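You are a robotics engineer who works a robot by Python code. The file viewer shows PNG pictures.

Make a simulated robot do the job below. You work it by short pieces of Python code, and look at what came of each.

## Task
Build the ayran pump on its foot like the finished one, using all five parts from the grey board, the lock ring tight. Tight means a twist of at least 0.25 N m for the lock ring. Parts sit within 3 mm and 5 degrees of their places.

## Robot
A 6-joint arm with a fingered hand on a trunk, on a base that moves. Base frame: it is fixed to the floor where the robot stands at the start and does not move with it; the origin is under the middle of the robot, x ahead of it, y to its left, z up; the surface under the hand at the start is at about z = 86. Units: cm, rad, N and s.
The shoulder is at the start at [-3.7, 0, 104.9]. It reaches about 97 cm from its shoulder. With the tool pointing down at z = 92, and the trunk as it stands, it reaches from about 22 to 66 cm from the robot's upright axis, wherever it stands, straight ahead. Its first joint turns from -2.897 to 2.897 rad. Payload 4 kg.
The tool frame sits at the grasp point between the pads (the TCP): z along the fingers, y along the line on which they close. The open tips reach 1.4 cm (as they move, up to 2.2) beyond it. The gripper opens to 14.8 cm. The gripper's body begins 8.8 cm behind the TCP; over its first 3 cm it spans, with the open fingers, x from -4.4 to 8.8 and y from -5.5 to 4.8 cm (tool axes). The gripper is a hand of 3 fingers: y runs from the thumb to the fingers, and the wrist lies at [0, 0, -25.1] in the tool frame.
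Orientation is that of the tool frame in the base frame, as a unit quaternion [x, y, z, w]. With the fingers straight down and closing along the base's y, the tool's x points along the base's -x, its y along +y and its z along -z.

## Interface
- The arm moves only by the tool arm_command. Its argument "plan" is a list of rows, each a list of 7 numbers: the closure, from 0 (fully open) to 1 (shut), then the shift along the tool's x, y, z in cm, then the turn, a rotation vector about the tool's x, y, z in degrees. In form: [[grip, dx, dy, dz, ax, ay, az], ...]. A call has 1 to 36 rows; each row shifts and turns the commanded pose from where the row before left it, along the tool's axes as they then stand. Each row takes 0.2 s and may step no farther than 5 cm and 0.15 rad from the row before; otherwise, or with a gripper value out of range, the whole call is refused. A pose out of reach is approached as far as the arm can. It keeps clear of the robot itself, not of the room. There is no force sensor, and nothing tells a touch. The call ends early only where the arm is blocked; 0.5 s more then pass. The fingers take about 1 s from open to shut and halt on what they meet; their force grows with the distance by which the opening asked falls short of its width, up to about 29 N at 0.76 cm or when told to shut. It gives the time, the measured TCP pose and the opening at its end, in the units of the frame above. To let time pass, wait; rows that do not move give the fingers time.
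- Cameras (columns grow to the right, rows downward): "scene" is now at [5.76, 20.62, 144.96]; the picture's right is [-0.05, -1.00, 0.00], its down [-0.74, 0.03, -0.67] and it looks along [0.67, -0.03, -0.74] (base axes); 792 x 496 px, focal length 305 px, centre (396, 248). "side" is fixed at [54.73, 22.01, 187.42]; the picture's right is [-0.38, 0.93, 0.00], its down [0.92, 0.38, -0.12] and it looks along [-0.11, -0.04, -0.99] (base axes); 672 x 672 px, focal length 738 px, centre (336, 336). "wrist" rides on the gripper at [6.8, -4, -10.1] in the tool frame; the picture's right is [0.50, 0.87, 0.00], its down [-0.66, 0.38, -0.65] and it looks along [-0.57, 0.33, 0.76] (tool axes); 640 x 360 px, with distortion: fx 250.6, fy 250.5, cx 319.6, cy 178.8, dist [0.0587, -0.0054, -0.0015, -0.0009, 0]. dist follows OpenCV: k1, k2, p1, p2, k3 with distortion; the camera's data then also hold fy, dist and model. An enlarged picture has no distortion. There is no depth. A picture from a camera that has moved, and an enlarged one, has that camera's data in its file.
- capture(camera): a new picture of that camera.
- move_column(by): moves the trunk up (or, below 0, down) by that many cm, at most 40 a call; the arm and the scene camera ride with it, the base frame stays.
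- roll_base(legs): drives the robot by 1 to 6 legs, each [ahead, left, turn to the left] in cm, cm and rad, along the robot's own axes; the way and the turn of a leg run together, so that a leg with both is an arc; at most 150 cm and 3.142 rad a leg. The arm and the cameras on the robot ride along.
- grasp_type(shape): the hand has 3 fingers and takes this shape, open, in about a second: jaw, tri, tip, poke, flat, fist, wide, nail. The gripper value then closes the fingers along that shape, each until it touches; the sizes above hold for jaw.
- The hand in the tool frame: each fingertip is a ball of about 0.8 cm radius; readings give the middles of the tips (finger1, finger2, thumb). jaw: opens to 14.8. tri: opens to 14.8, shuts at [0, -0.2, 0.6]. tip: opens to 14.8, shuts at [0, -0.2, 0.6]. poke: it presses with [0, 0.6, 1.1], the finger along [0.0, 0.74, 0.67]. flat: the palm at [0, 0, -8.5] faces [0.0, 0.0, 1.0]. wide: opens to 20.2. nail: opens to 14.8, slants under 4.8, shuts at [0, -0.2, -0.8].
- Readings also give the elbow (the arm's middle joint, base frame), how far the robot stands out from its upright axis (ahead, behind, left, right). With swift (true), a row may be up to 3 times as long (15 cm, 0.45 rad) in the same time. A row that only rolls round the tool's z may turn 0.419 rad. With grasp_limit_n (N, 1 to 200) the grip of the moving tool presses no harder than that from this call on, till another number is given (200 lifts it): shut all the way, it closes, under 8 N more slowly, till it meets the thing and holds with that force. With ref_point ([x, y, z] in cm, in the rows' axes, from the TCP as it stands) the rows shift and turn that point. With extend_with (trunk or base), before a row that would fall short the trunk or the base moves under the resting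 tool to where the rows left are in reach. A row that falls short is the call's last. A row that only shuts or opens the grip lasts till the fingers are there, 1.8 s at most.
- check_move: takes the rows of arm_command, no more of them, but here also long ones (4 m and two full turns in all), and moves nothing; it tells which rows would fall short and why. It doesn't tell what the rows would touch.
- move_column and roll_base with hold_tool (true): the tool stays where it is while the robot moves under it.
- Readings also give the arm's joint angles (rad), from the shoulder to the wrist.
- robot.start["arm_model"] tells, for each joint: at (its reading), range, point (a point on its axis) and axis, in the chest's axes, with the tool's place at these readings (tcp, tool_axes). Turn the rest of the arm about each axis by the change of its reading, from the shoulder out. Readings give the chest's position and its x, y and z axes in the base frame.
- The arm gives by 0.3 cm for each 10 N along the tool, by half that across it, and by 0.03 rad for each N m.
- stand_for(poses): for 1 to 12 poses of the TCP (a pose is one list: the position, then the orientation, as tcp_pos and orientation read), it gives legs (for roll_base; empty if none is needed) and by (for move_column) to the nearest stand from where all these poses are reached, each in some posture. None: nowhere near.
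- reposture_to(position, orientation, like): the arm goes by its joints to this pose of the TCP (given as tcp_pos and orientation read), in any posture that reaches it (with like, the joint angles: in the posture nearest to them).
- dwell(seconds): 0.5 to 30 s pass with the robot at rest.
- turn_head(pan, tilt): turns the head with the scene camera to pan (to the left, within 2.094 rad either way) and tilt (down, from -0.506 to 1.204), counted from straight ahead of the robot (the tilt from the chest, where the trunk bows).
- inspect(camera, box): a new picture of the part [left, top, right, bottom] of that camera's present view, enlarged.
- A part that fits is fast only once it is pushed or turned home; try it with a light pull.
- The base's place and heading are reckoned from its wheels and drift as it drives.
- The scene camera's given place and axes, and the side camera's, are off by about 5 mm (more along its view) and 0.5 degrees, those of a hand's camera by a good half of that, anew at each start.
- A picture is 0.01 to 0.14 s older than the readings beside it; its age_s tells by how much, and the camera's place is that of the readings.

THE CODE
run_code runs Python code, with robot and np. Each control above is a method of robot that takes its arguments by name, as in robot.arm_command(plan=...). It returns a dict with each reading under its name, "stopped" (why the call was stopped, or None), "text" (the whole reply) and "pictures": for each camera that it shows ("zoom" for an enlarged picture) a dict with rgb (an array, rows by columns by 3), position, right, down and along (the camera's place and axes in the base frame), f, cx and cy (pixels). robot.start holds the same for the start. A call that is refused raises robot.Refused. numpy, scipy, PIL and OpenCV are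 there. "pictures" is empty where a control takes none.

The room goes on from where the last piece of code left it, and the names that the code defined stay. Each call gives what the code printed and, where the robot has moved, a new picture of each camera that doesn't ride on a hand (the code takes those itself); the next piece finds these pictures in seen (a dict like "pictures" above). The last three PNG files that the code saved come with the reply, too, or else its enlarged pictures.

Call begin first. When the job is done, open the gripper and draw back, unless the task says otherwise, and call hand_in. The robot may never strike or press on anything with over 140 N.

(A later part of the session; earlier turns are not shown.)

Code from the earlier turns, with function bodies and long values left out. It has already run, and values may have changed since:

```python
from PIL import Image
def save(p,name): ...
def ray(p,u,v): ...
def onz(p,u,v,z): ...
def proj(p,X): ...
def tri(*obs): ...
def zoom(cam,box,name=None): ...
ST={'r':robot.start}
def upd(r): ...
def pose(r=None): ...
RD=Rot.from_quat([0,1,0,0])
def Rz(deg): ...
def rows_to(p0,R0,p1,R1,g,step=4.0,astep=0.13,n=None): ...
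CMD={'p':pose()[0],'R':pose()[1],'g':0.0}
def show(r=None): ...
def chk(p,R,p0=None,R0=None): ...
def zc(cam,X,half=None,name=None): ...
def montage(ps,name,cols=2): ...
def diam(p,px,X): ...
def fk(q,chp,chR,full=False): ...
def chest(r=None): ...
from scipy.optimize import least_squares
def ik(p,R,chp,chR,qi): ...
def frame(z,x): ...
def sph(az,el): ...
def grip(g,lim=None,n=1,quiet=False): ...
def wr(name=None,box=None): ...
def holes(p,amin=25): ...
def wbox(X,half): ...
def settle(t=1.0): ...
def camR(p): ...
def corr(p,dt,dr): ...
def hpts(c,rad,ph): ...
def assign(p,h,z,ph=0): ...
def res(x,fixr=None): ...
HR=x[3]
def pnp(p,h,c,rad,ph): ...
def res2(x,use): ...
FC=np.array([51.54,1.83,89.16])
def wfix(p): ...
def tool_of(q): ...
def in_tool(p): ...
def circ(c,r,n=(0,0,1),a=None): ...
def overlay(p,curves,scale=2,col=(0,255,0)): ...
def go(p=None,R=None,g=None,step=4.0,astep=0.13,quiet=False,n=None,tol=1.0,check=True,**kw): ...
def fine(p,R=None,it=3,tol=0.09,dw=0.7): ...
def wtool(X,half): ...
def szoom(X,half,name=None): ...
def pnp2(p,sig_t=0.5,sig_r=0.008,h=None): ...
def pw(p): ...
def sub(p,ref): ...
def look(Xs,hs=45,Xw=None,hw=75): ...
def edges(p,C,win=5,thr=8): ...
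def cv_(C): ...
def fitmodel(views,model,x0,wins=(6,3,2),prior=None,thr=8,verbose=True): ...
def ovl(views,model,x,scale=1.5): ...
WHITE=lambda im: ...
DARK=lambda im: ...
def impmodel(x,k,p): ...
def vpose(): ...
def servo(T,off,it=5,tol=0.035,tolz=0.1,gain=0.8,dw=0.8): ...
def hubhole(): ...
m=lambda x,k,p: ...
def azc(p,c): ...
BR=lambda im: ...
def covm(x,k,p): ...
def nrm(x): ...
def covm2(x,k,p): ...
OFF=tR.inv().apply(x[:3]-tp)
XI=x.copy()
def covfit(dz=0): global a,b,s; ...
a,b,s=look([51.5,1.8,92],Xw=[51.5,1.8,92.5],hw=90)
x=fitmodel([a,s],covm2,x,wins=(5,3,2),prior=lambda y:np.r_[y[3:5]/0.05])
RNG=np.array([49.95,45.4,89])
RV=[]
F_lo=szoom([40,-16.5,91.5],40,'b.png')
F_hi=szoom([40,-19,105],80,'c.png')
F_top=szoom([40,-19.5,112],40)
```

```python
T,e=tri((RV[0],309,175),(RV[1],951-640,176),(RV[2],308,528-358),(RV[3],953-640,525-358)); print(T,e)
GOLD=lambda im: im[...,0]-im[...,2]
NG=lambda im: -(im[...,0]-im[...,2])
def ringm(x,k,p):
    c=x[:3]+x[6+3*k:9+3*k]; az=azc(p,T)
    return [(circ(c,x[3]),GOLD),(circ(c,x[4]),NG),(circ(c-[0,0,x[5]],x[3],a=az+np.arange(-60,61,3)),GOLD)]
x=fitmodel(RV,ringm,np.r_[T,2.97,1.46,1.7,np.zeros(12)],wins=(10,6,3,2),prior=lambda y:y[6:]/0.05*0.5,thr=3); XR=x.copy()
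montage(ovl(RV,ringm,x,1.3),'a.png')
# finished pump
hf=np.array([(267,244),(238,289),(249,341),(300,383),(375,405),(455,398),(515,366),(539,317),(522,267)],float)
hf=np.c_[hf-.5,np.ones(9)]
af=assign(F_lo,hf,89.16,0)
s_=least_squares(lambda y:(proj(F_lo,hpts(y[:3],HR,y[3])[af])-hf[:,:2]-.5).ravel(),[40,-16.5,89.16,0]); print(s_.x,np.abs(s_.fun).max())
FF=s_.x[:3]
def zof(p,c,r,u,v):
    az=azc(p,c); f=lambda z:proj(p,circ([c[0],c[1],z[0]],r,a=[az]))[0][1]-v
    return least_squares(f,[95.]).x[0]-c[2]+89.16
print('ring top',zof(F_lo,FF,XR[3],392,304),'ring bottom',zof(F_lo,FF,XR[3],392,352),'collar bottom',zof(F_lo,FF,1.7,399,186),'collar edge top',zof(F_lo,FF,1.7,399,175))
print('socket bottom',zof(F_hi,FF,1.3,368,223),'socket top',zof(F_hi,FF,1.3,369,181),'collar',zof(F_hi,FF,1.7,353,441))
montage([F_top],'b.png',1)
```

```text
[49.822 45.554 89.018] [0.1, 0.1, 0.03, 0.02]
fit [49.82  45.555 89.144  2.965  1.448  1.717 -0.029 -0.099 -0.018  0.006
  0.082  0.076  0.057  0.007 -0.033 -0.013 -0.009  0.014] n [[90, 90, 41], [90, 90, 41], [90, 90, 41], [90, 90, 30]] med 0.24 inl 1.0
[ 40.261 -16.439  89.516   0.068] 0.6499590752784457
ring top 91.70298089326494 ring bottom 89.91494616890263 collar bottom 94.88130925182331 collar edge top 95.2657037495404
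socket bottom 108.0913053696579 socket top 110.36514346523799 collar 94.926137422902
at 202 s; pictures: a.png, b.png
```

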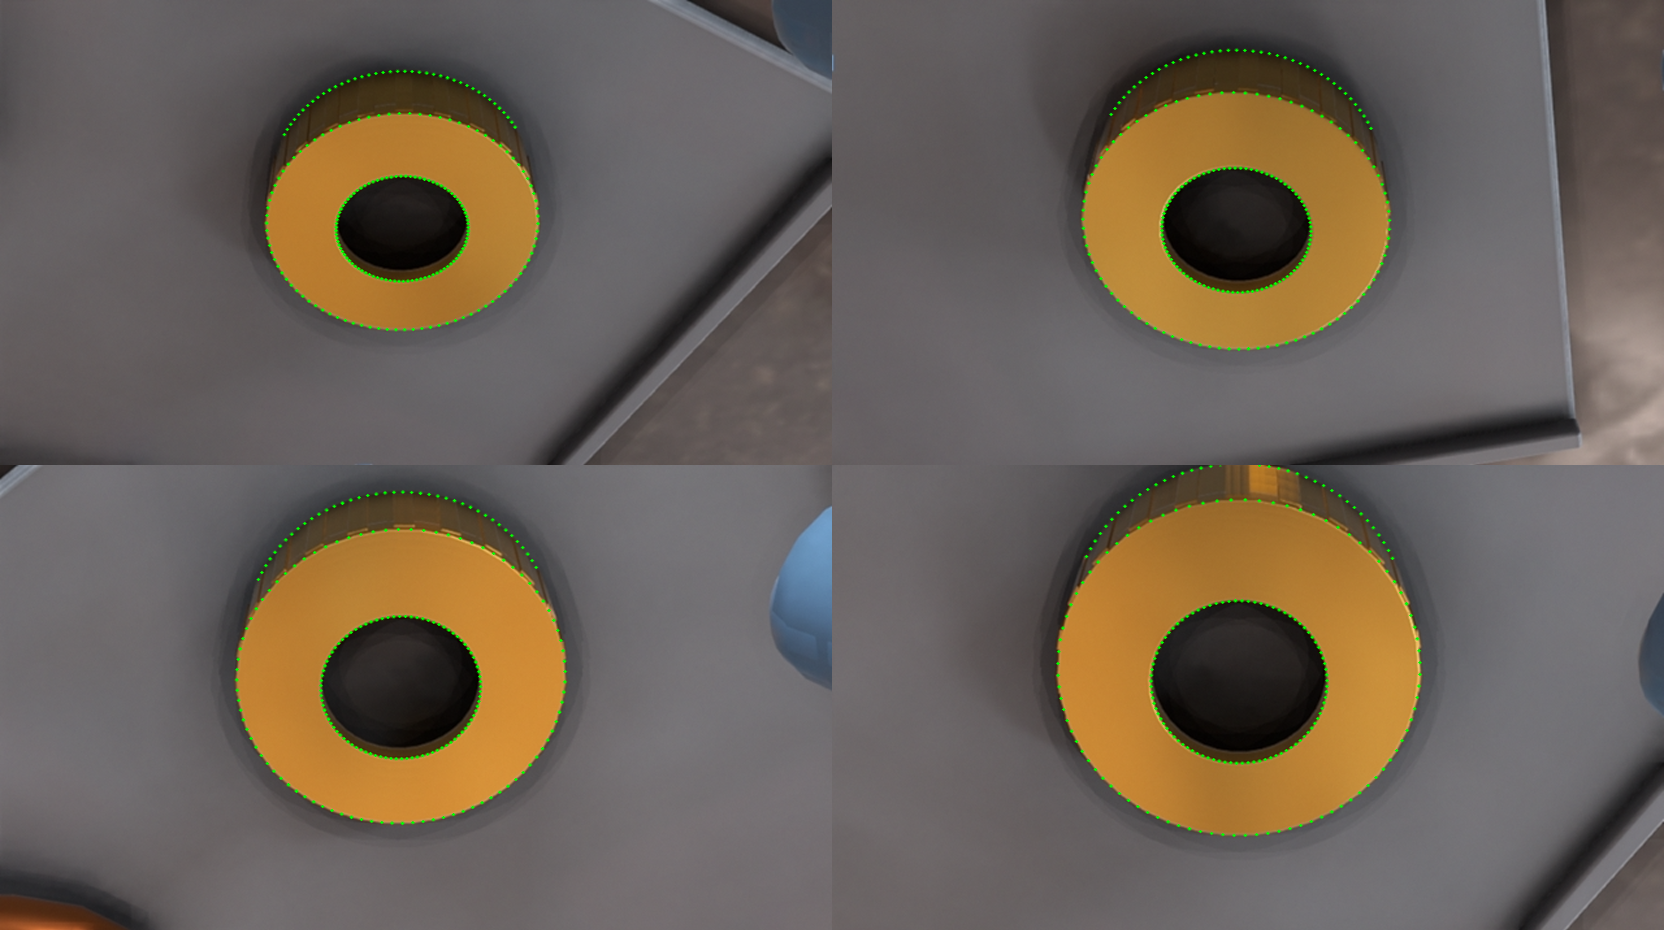

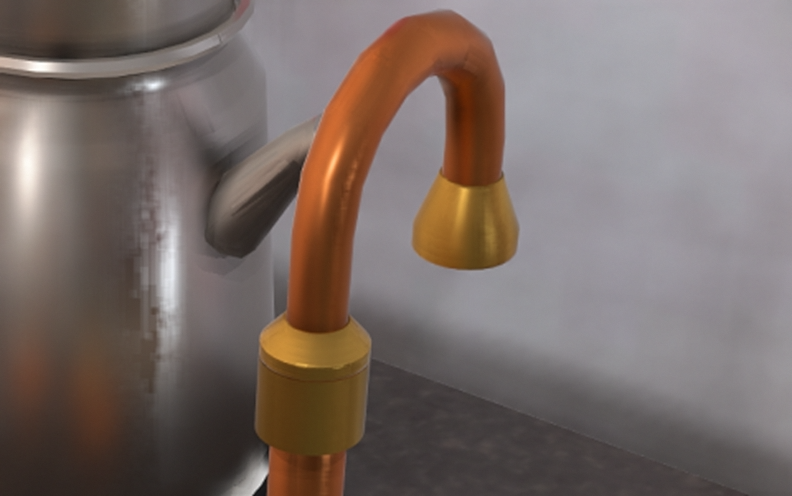

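```python
upd(robot.turn_head(pan=-0.2,tilt=0.85))
go([49.82,45.55,96],Rz(48)*RD,quiet=True)
upd(robot.grasp_type(shape='tri')); CMD['g']=0
go([49.82,45.55,92],g=0.45,step=1.0); settle(0.8)
def meanpose(): return (pose()[0]+tool_of(wfix(wr()))[0])/2
e=np.array([49.82,45.55,92])-meanpose(); print(e)
go(CMD['p']+e+[0,0,-2.9],step=0.8); settle(0.8); print(meanpose())
p1=wfix(wr(box=wbox([49.8,45.55,88.8],130))); s1=szoom([49.8,45.55,89],55)
grip(1.0,lim=12); settle(0.5)
p2=wfix(wr(box=wbox([49.8,45.55,88.8],130))); s2=szoom([49.8,45.55,89],55)
go(CMD['p']+[0,0,3],step=0.8); go(CMD['p']+[0,0,7],step=2)
montage([p1,p2,s1,s2],'a.png')
```

```text
t 207.6 p [49.62 45.14 92.03] err [-0.2  -0.41  0.03] Rerr(base,deg) [-0.16 -0.2   0.26] w 9.04 stop None q [-0.414, 0.433, 0.0, 1.58, -0.091, 0.967, -1.958]
[ 0.204  0.329 -0.009]
t 209.7 p [49.9  45.61 89.28] err [-0.124 -0.269  0.189] Rerr(base,deg) [-0.16 -0.2   0.26] w 8.05 stop None q [-0.414, 0.48, 0.0, 1.587, -0.094, 0.911, -1.951]
[49.921 45.591 89.231]
g 1.0 w 5.38 [[3.2, 1.91, 0.59], [-2.99, 1.75, 0.67], [0.02, -3.31, 0.64]] None
t 213.6 p [49.86 45.57 92.25] err [-0.164 -0.309  0.159] Rerr(base,deg) [-0.16 -0.2   0.26] w 5.33 stop None q [-0.419, 0.438, 0.0, 1.566, -0.091, 0.976, -1.953]
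t 214.7 p [49.85 45.66 99.14] err [-0.174 -0.219  0.049] Rerr(base,deg) [-0.16 -0.2   0.26] w 5.32 stop None q [-0.431, 0.36, 0.0, 1.478, -0.086, 1.14, -1.957]
at 215 s; pictures: scene, side, a.png
```

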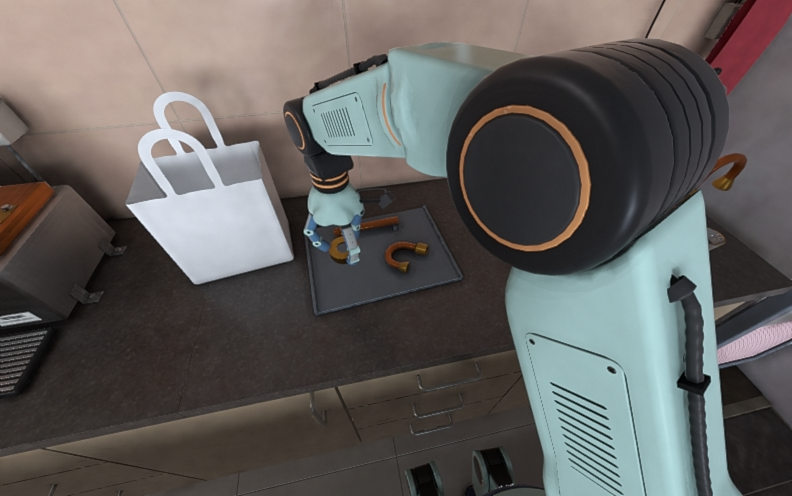

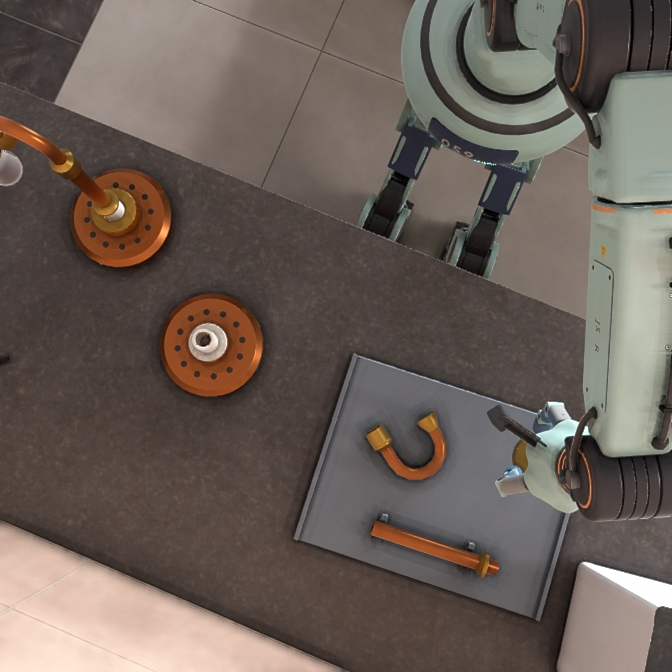

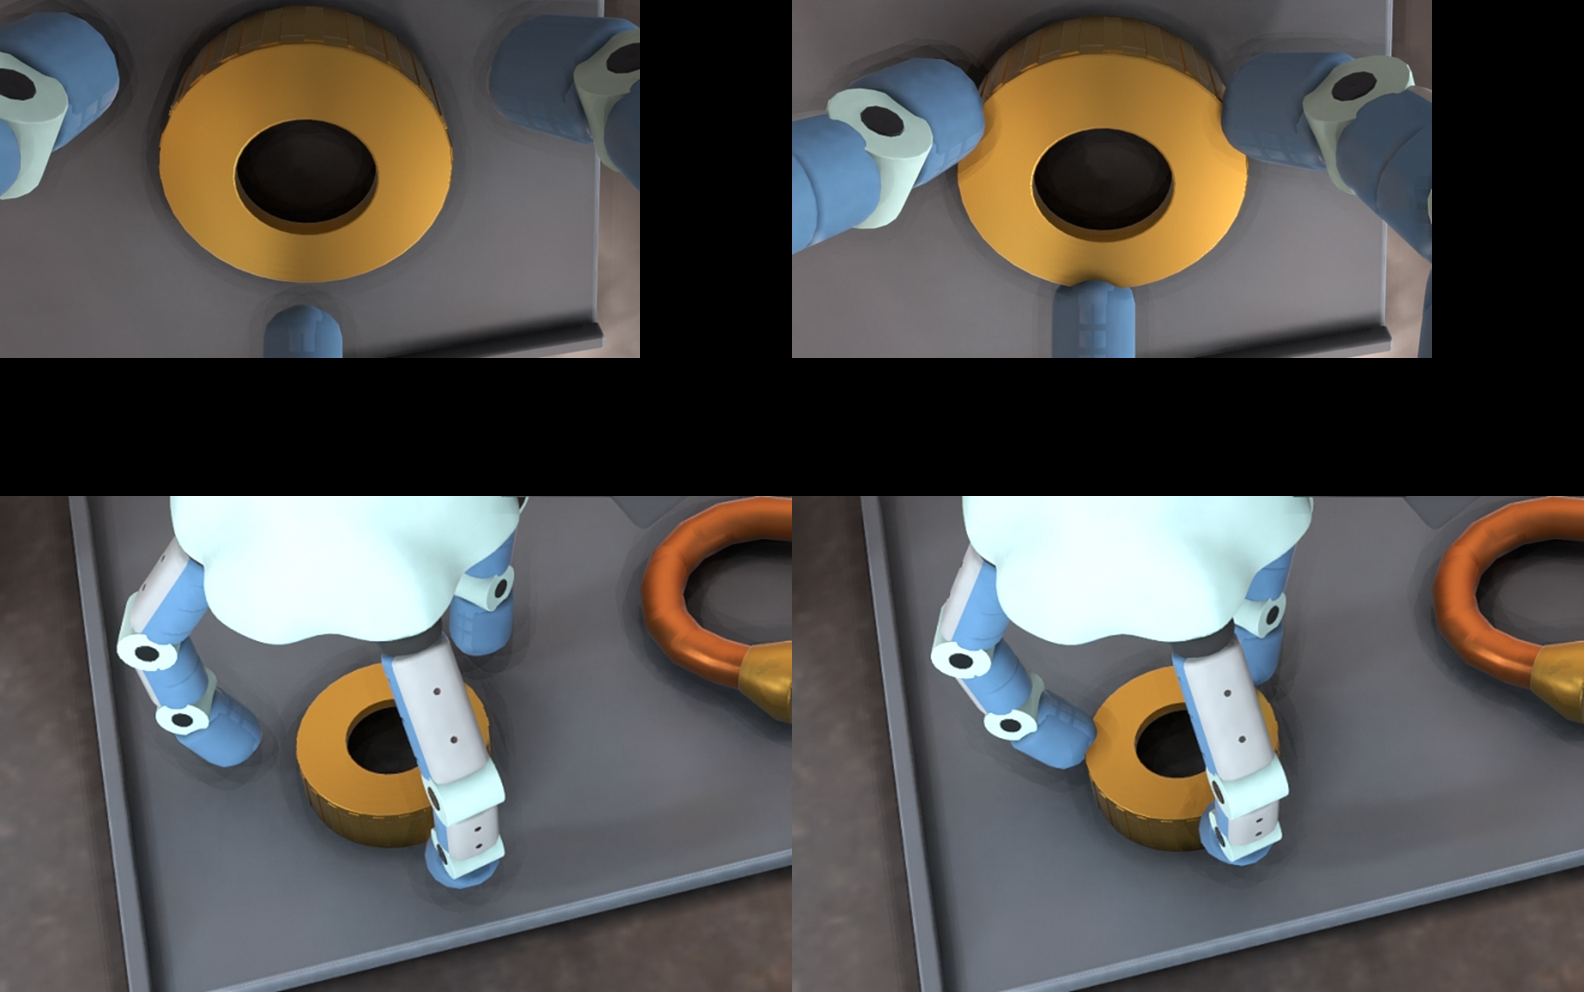

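```python
go([50,25,101],step=3,quiet=True); go([51.5,1.85,101],step=3); go([51.5,1.85,97.6],step=1); upd(robot.turn_head(pan=-0.7,tilt=0.75)); settle()
a,b,s=look([51.5,1.8,93.5],hs=50,Xw=[51.5,1.8,97.2],hw=110)
tp,tR=tool_of(b); print(tp,len(holes(b)),len(holes(s)))
def vis(C,p,tp,tR,clear=1.25):
    # mask of points not hidden by the fingers
    tips=np.array(ST['r']['fingertips']); ok=np.ones(len(C),bool); o=p['position']
    for t in tips:
        u=np.r_[t[:2]/np.linalg.norm(t[:2]),0]; rho=np.linalg.norm(t[:2])
        kn=u*(rho*0.55+4.0)+[0,0,-3.6]; base=u*3.6+[0,0,-9]
        pts=np.r_[np.linspace(t,kn,8),np.linspace(kn,base,8)]
        for q in tp+tR.apply(pts):
            d=C-o;L=np.linalg.norm(d,axis=1);d=d/L[:,None];k=np.clip(d@(q-o),0,L)
            ok&=np.linalg.norm(o+d*k[:,None]-q,axis=1)>clear
    return ok
def ringm2(x,k,p):
    n=nrm(x); c=x[:3]; az=azc(p,c)
    return [circ(c,2.965,n),circ(c,1.448,n),circ(c-n*1.72,2.98,n,a=az+np.arange(-70,71,3))]
x0=[tp[0]-.1,tp[1]+.1,tp[2]-.05,0,0]
x=fitmodel([a,s],ringm2,x0,wins=(10,6,3,2),prior=lambda y:np.r_[y[3:5]/0.05])
montage(ovl([a,s],ringm2,x)+[b],'a.png',2)
```

```text
t 218.7 p [ 51.77   1.47 101.16] err [ 0.27 -0.38  0.16] Rerr(base,deg) [ 0.05 -0.1   0.26] w 0.01 stop None q [0.445, 0.419, 0.0, 1.325, 0.082, 1.236, -2.882]
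t 219.9 p [51.45  1.57 97.73] err [-0.05 -0.28  0.13] Rerr(base,deg) [-0.06 -0.15  0.26] w 0.01 stop None q [0.438, 0.438, 0.0, 1.393, 0.082, 1.147, -2.882]
[51.474  1.621 97.687] 9 9
fit [51.473  1.59  97.828  0.004 -0.006] n [[12, 5, 3], [21, 16, 16]] med 0.69 inl 0.73
at 222 s; pictures: scene, side
```

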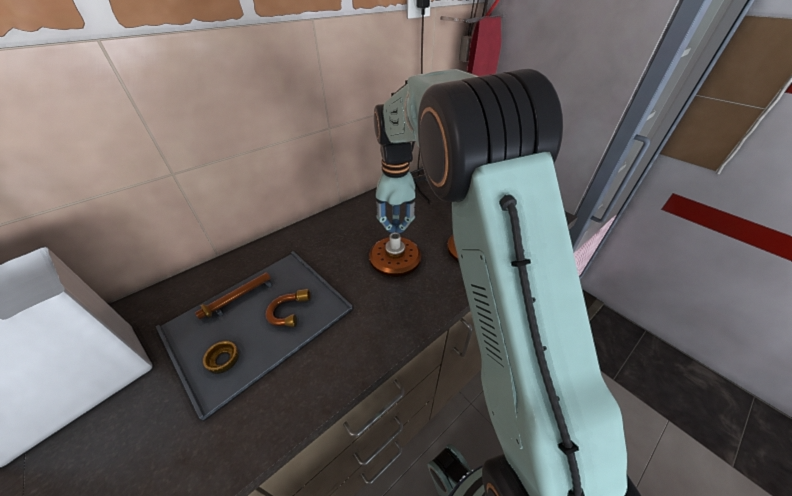

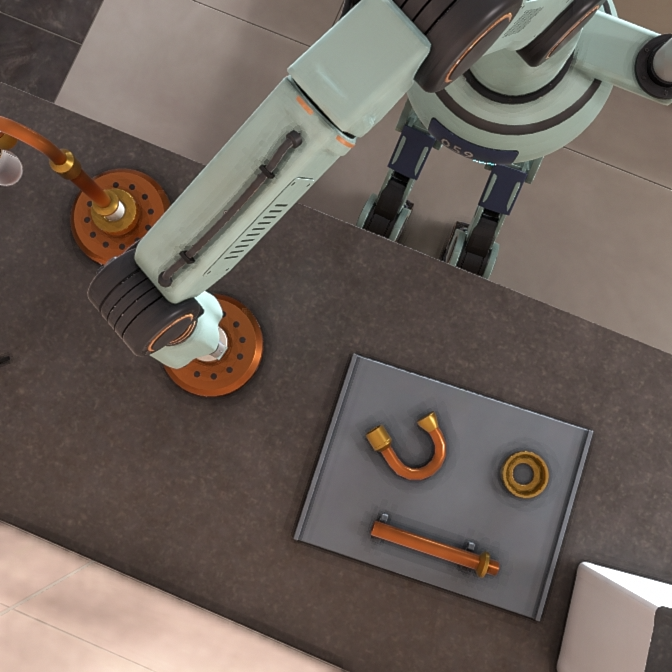

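```python
go([51.5,1.85,103],quiet=True)
upd(robot.grasp_type(shape='jaw')); CMD['g']=0
upd(robot.turn_head(pan=-0.2,tilt=0.85))
sd=zoom('side',[470,418,582,530],'b.png'); print(onz(sd,336,336,89.4))
RNG=np.array([51.6,47.4,88.5]); RV=[]
go([48,25,103],RD,g=0.3,quiet=True)
for p,yaw in [([46,43,97],0),([50.5,44,96],50),([49.5,47.5,96],-60),([51.6,47.4,95.5],0)]:
    go(p,Rz(yaw)*RD,g=0.3,quiet=True); settle(); RV.append(wfix(wr(box=wbox(RNG,100))))
montage(RV,'a.png')
import os; print(os.listdir('.'))
```

```text
[51.361 47.481 89.4  ]
['now.json', '.link', '.new', 'a.png', '.mark', 'c.png', '.shown', 'printed.txt', 'pics', 'b.png']
at 240 s; pictures: scene, side, b.png, a.png
```

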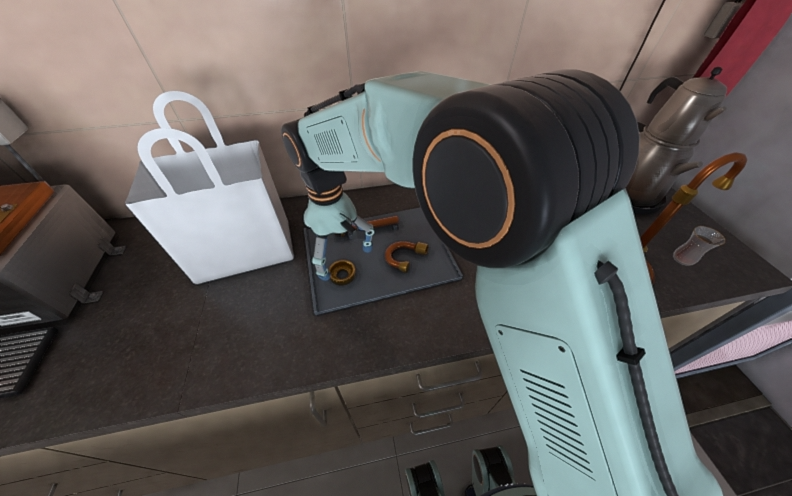

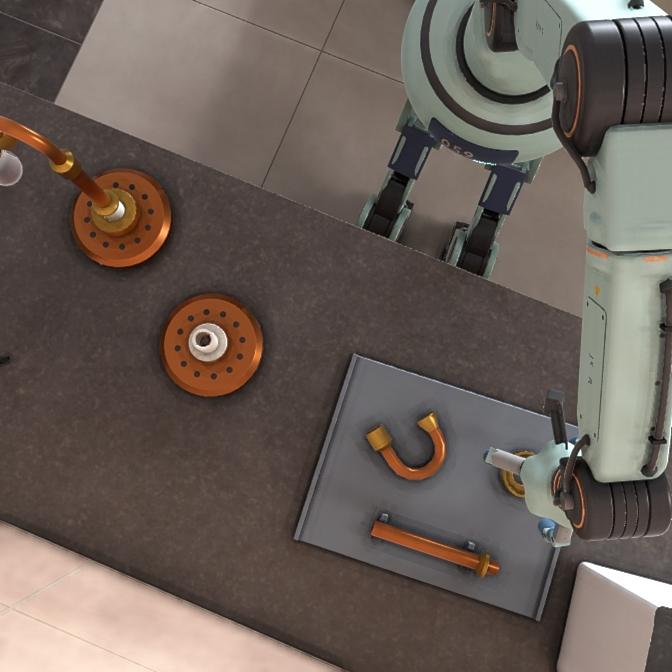

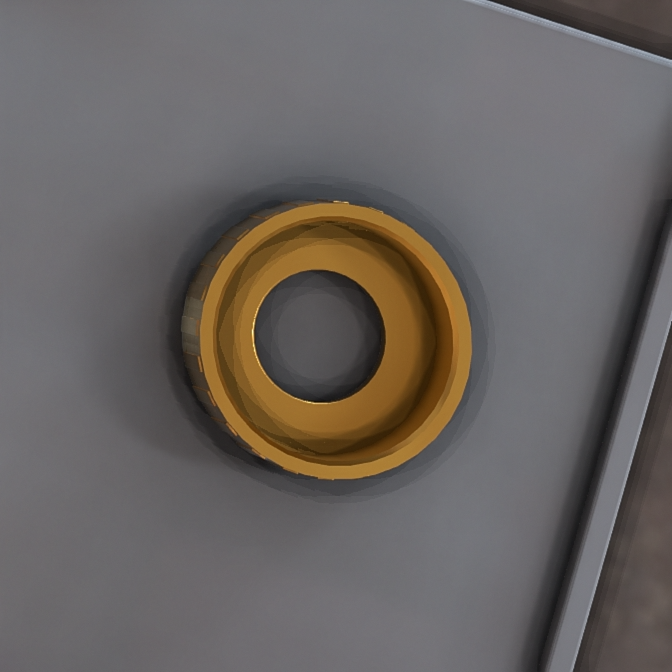

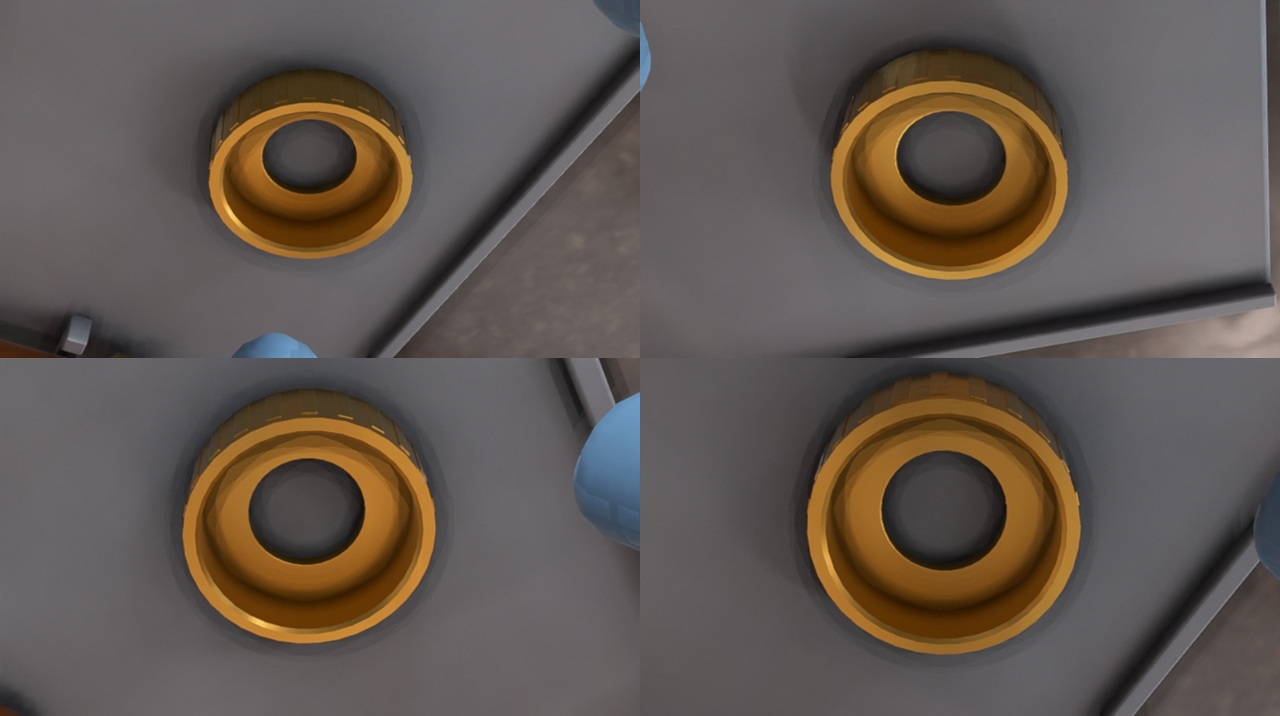

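```python
fs=sorted(os.listdir('pics'),key=lambda f:os.path.getmtime('pics/'+f)); print(len(fs)); print(fs[-70:])
T,e=tri((RV[0],310,181),(RV[1],950-640,180),(RV[2],309,530-358),(RV[3],944-640,526-358)); print(T,e)
def ringu(x,k,p):
    c=x[:3]+x[3+3*k:6+3*k]; az=azc(p,T)
    return [(circ(c,2.965),GOLD),(circ(c-[0,0,1.37],1.448),NG)]
x=fitmodel(RV,ringu,np.r_[T,np.zeros(12)],wins=(10,6,3,2),prior=lambda y:y[3:]/0.05*0.5,thr=3); XU=x.copy()
```

```text
458
['000_side.json', '446_zoom.json', '031_scene.png', '094_zoom.json', '272_scene.json', '389_zoom.png', '110_zoom.json', '013_zoom.png', '232_side.png', '376_zoom.json', '101_side.json', '334_zoom.json', '335_scene.png', '136_zoom.png', '132_zoom.png', '455_side.png', '082_zoom.png', '185_zoom.png', '430_zoom.png', '003_zoom.png', '372_zoom.png', '160_zoom.json', '407_scene.png', '128_wrist.png', '017_zoom.png', '384_zoom.json', '227_zoom.json', '068_scene.json', '079_zoom.json', '267_zoom.png', '194_zoom.png', '091_zoom.json', '203_zoom.json', '002_zoom.png', '322_scene.png', '390_scene.json', '128_wrist.json', '210_zoom.png', '324_zoom.png', '406_zoom.png', '454_zoom.png', '085_zoom.png', '344_scene.json', '161_zoom.json', '182_scene.json', '348_scene.json', '019_zoom.png', '209_zoom.png', '232_scene.json', '213_zoom.png', '181_scene.json', '272_scene.png', '355_zoom.png', '387_zoom.png', '005_zoom.json', '015_zoom.png', '178_zoom.png', '278_wrist.png', '184_side.png', '320_zoom.json', '231_zoom.png', '001_scene.json', '305_zoom.png', '000_side.png', '372_zoom.json', '393_side.json', '154_side.png', '364_side.json', '141_side.json', '331_zoom.png']
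[51.463 47.347 88.763] [0.11, 0.12, 0.15, 0.13]
fit [51.44  47.345 89.215 -0.015  0.044 -0.008 -0.077 -0.111 -0.004  0.187
  0.026  0.043  0.035 -0.032 -0.018] n [[90, 90], [90, 90], [90, 90], [90, 90]] med 0.02 inl 0.99
at 240 s; pictures: none, as the robot has not moved
```

```python
fs=sorted(f for f in os.listdir('pics') if f.endswith('.png')); print(fs[-22:])
sides=[f for f in fs if 'side' in f]; print(sides[-5:])
f=sides[-4]; k=int(f[:3])
A=Image.open('pics/'+f).crop((470,395,600,525)).resize((780,780),Image.BICUBIC)
sc=[g for g in fs if 'scene' in g and abs(int(g[:3])-k)<=1]; print(sc)
B=Image.open('pics/'+sc[-1]).crop((295,195,385,285)).resize((780,780),Image.BICUBIC)
montage([np.array(A)[...,:3],np.array(B)[...,:3]],'a.png')
```

```text
['405_wrist.png', '406_zoom.png', '407_scene.png', '408_zoom.png', '411_zoom.png', '412_scene.png', '413_zoom.png', '418_scene.png', '418_side.png', '427_zoom.png', '428_scene.png', '429_zoom.png', '430_zoom.png', '431_scene.png', '431_side.png', '436_zoom.png', '442_zoom.png', '446_zoom.png', '450_zoom.png', '454_zoom.png', '455_scene.png', '455_side.png']
['364_side.png', '393_side.png', '418_side.png', '431_side.png', '455_side.png']
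['393_scene.png']
at 240 s; pictures: a.png
```

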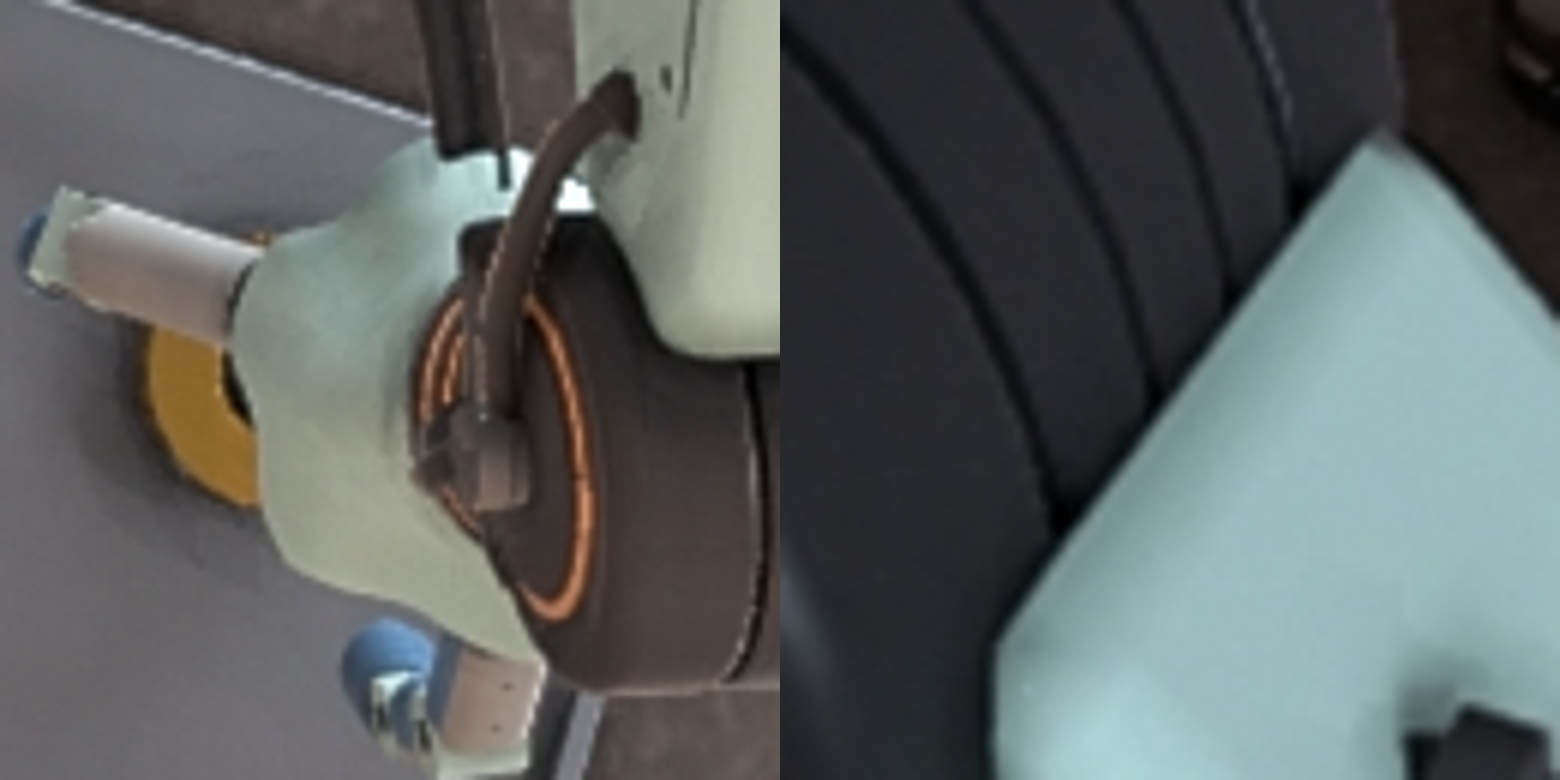

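```python
A=Image.open('pics/418_side.png').crop((470,395,600,525)).resize((780,780),Image.BICUBIC)
B=Image.open('pics/418_scene.png').crop((295,195,385,285)).resize((780,780),Image.BICUBIC)
montage([np.array(A)[...,:3],np.array(B)[...,:3]],'a.png')
```

```text
at 240 s; pictures: a.png
```

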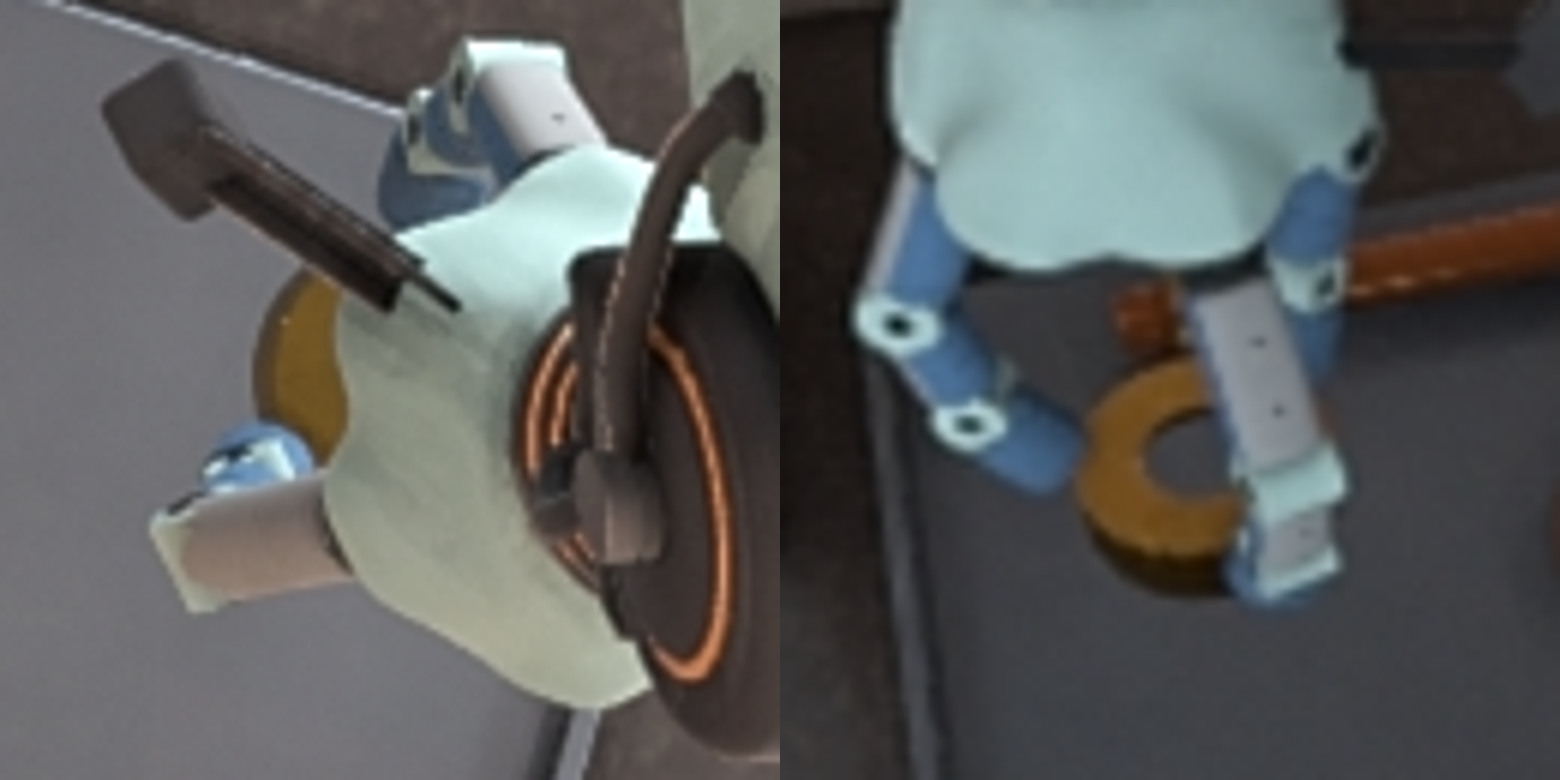

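```python
RC=np.array([51.44,47.345]); AZ=23.0
Rp=Rz(AZ-90)*RD
P=np.r_[RC+2.8*sph(AZ,0)[:2],92.0]
go([P[0],P[1],95],Rp,g=0.6,quiet=True)
go(P,g=0.82,step=1.0); settle(0.8)
e=P-meanpose(); print(e)
go(CMD['p']+e+[0,0,-1.6],step=0.8); settle(0.8); e=P+[0,0,-1.6]-meanpose(); print(e)
go(CMD['p']+e*0.7+[0,0,-1.3],step=0.5); settle(0.8); print(meanpose())
p1=wfix(wr(box=wbox([*RC,88.8],150))); s1=szoom([*RC,89],55)
montage([p1,s1],'a.png',1)
```

```text
t 243.5 p [53.85 48.19 91.94] err [-0.167 -0.249 -0.06 ] Rerr(base,deg) [ 0.1  -0.06  0.26] w 2.82 stop None q [-0.431, 0.559, 0.0, 1.354, -0.086, 1.065, 0.054]
[0.182 0.204 0.02 ]
t 245.2 p [54.05 48.42 90.33] err [-0.15  -0.223 -0.09 ] Rerr(base,deg) [ 0.1  -0.06  0.26] w 2.66 stop None q [-0.429, 0.585, 0.0, 1.354, -0.087, 1.038, 0.056]
[-0.029  0.033  0.015]
t 246.9 p [53.97 48.42 89.03] err [-0.209 -0.246 -0.101] Rerr(base,deg) [ 0.1  -0.06  0.26] w 2.66 stop None q [-0.429, 0.602, 0.0, 1.365, -0.089, 1.012, 0.059]
[53.978 48.541 89.016]
at 248 s; pictures: scene, side, a.png
```

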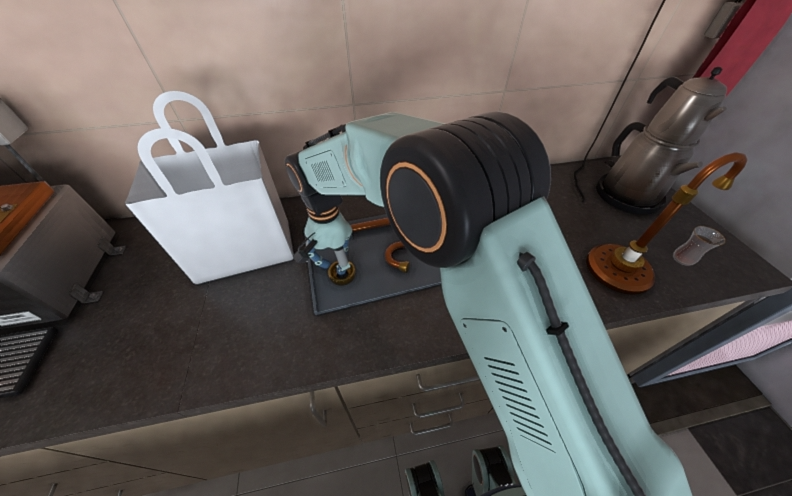

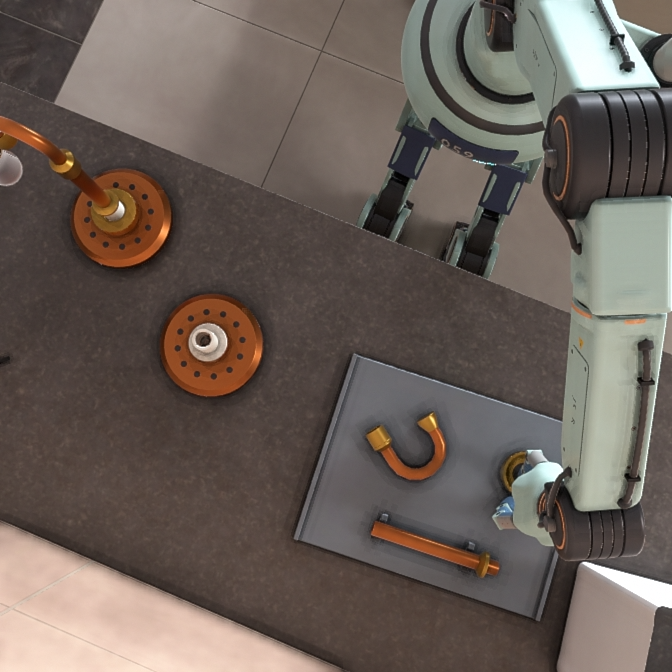

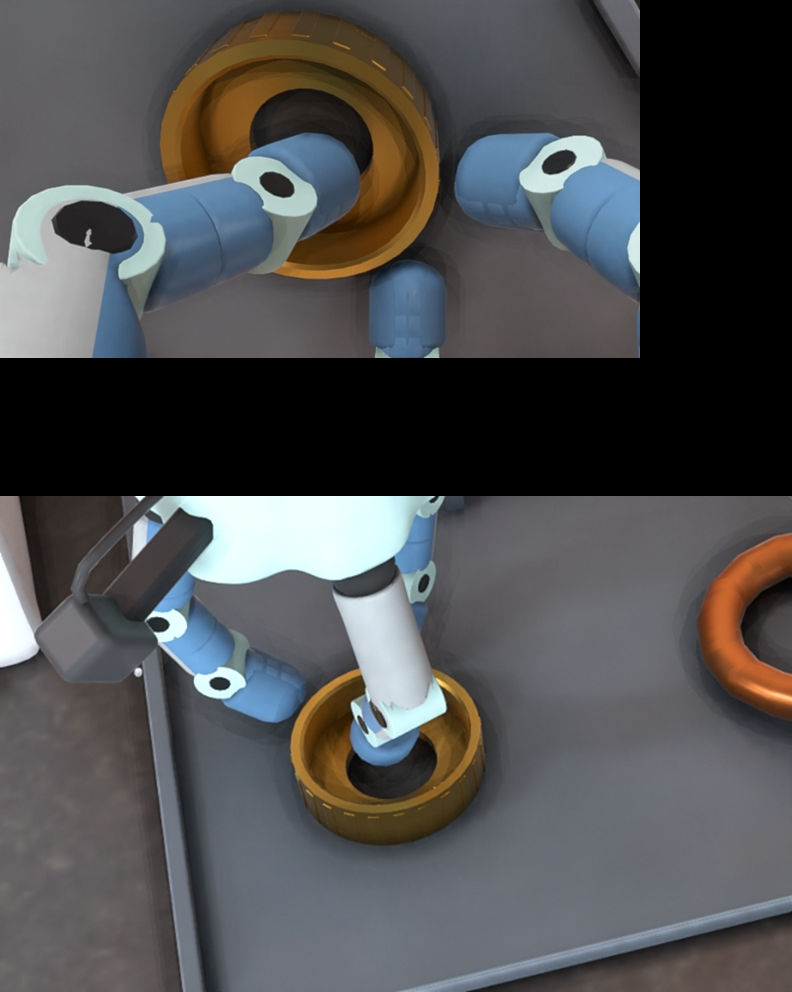

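```python
def ringfit_tool(x0,wins=(10,6,3,2)):
    p=in_tool(zoom('wrist',[140,30,420,188]))
    def m(x,k,p):
        n=np.array([x[3],x[4],-1.]);n/=np.linalg.norm(n)
        return [(circ(x[:3],2.965,n),GOLD),(circ(x[:3]-n*1.37,1.448,n),NG)]
    x=fitmodel([p],m,x0,wins=wins,thr=5,prior=lambda y:y[3:5]/0.3)
    return x,ovl([p],m,x,1.2)[0]
ims=[]
xt,im=ringfit_tool([0,-2.8,-0.1,0,0]); ims.append(im)
grip(1.0,lim=25); settle(0.5); xt,im=ringfit_tool(xt); ims.append(im)
go(CMD['p']+[0,0,1.0],step=0.4); xt,im=ringfit_tool(xt); ims.append(im)
settle(3); xt,im=ringfit_tool(xt); ims.append(im)
settle(5); xt,im=ringfit_tool(xt); ims.append(im); print(ST['r']['width'],ST['r']['fingertips'])
ims.append(szoom([*RC,89.5],55))
montage(ims,'a.png',2)
```

```text
fit [ 0.042 -2.671 -0.053 -0.006  0.001] n [[70, 57]] med 0.24 inl 0.98
g 1.0 w 0.49 [[0.38, 0.53, 0.24], [-0.75, 0.44, 0.43], [0.05, -0.74, 0.52]] None
fit [ 0.018 -2.868 -0.116  0.008 -0.014] n [[55, 69]] med 0.24 inl 0.99
t 251.0 p [54.   48.47 89.93] err [-0.179 -0.196 -0.201] Rerr(base,deg) [ 0.06 -0.32  0.41] w 0.48 stop None q [-0.431, 0.586, 0.0, 1.361, -0.087, 1.028, 0.059]
fit [ 0.073 -2.922 -0.055  0.015 -0.034] n [[56, 70]] med 0.23 inl 1.0
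fit [ 0.051 -3.021 -0.064 -0.014 -0.029] n [[57, 70]] med 0.24 inl 0.98
fit [ 0.058 -3.04  -0.071 -0.011 -0.024] n [[56, 70]] med 0.24 inl 0.98
0.49 [[0.42, 0.35, 0.31], [-0.68, 0.3, 0.37], [-0.03, -0.97, 0.46]]
at 259 s; pictures: scene, side, a.png
```

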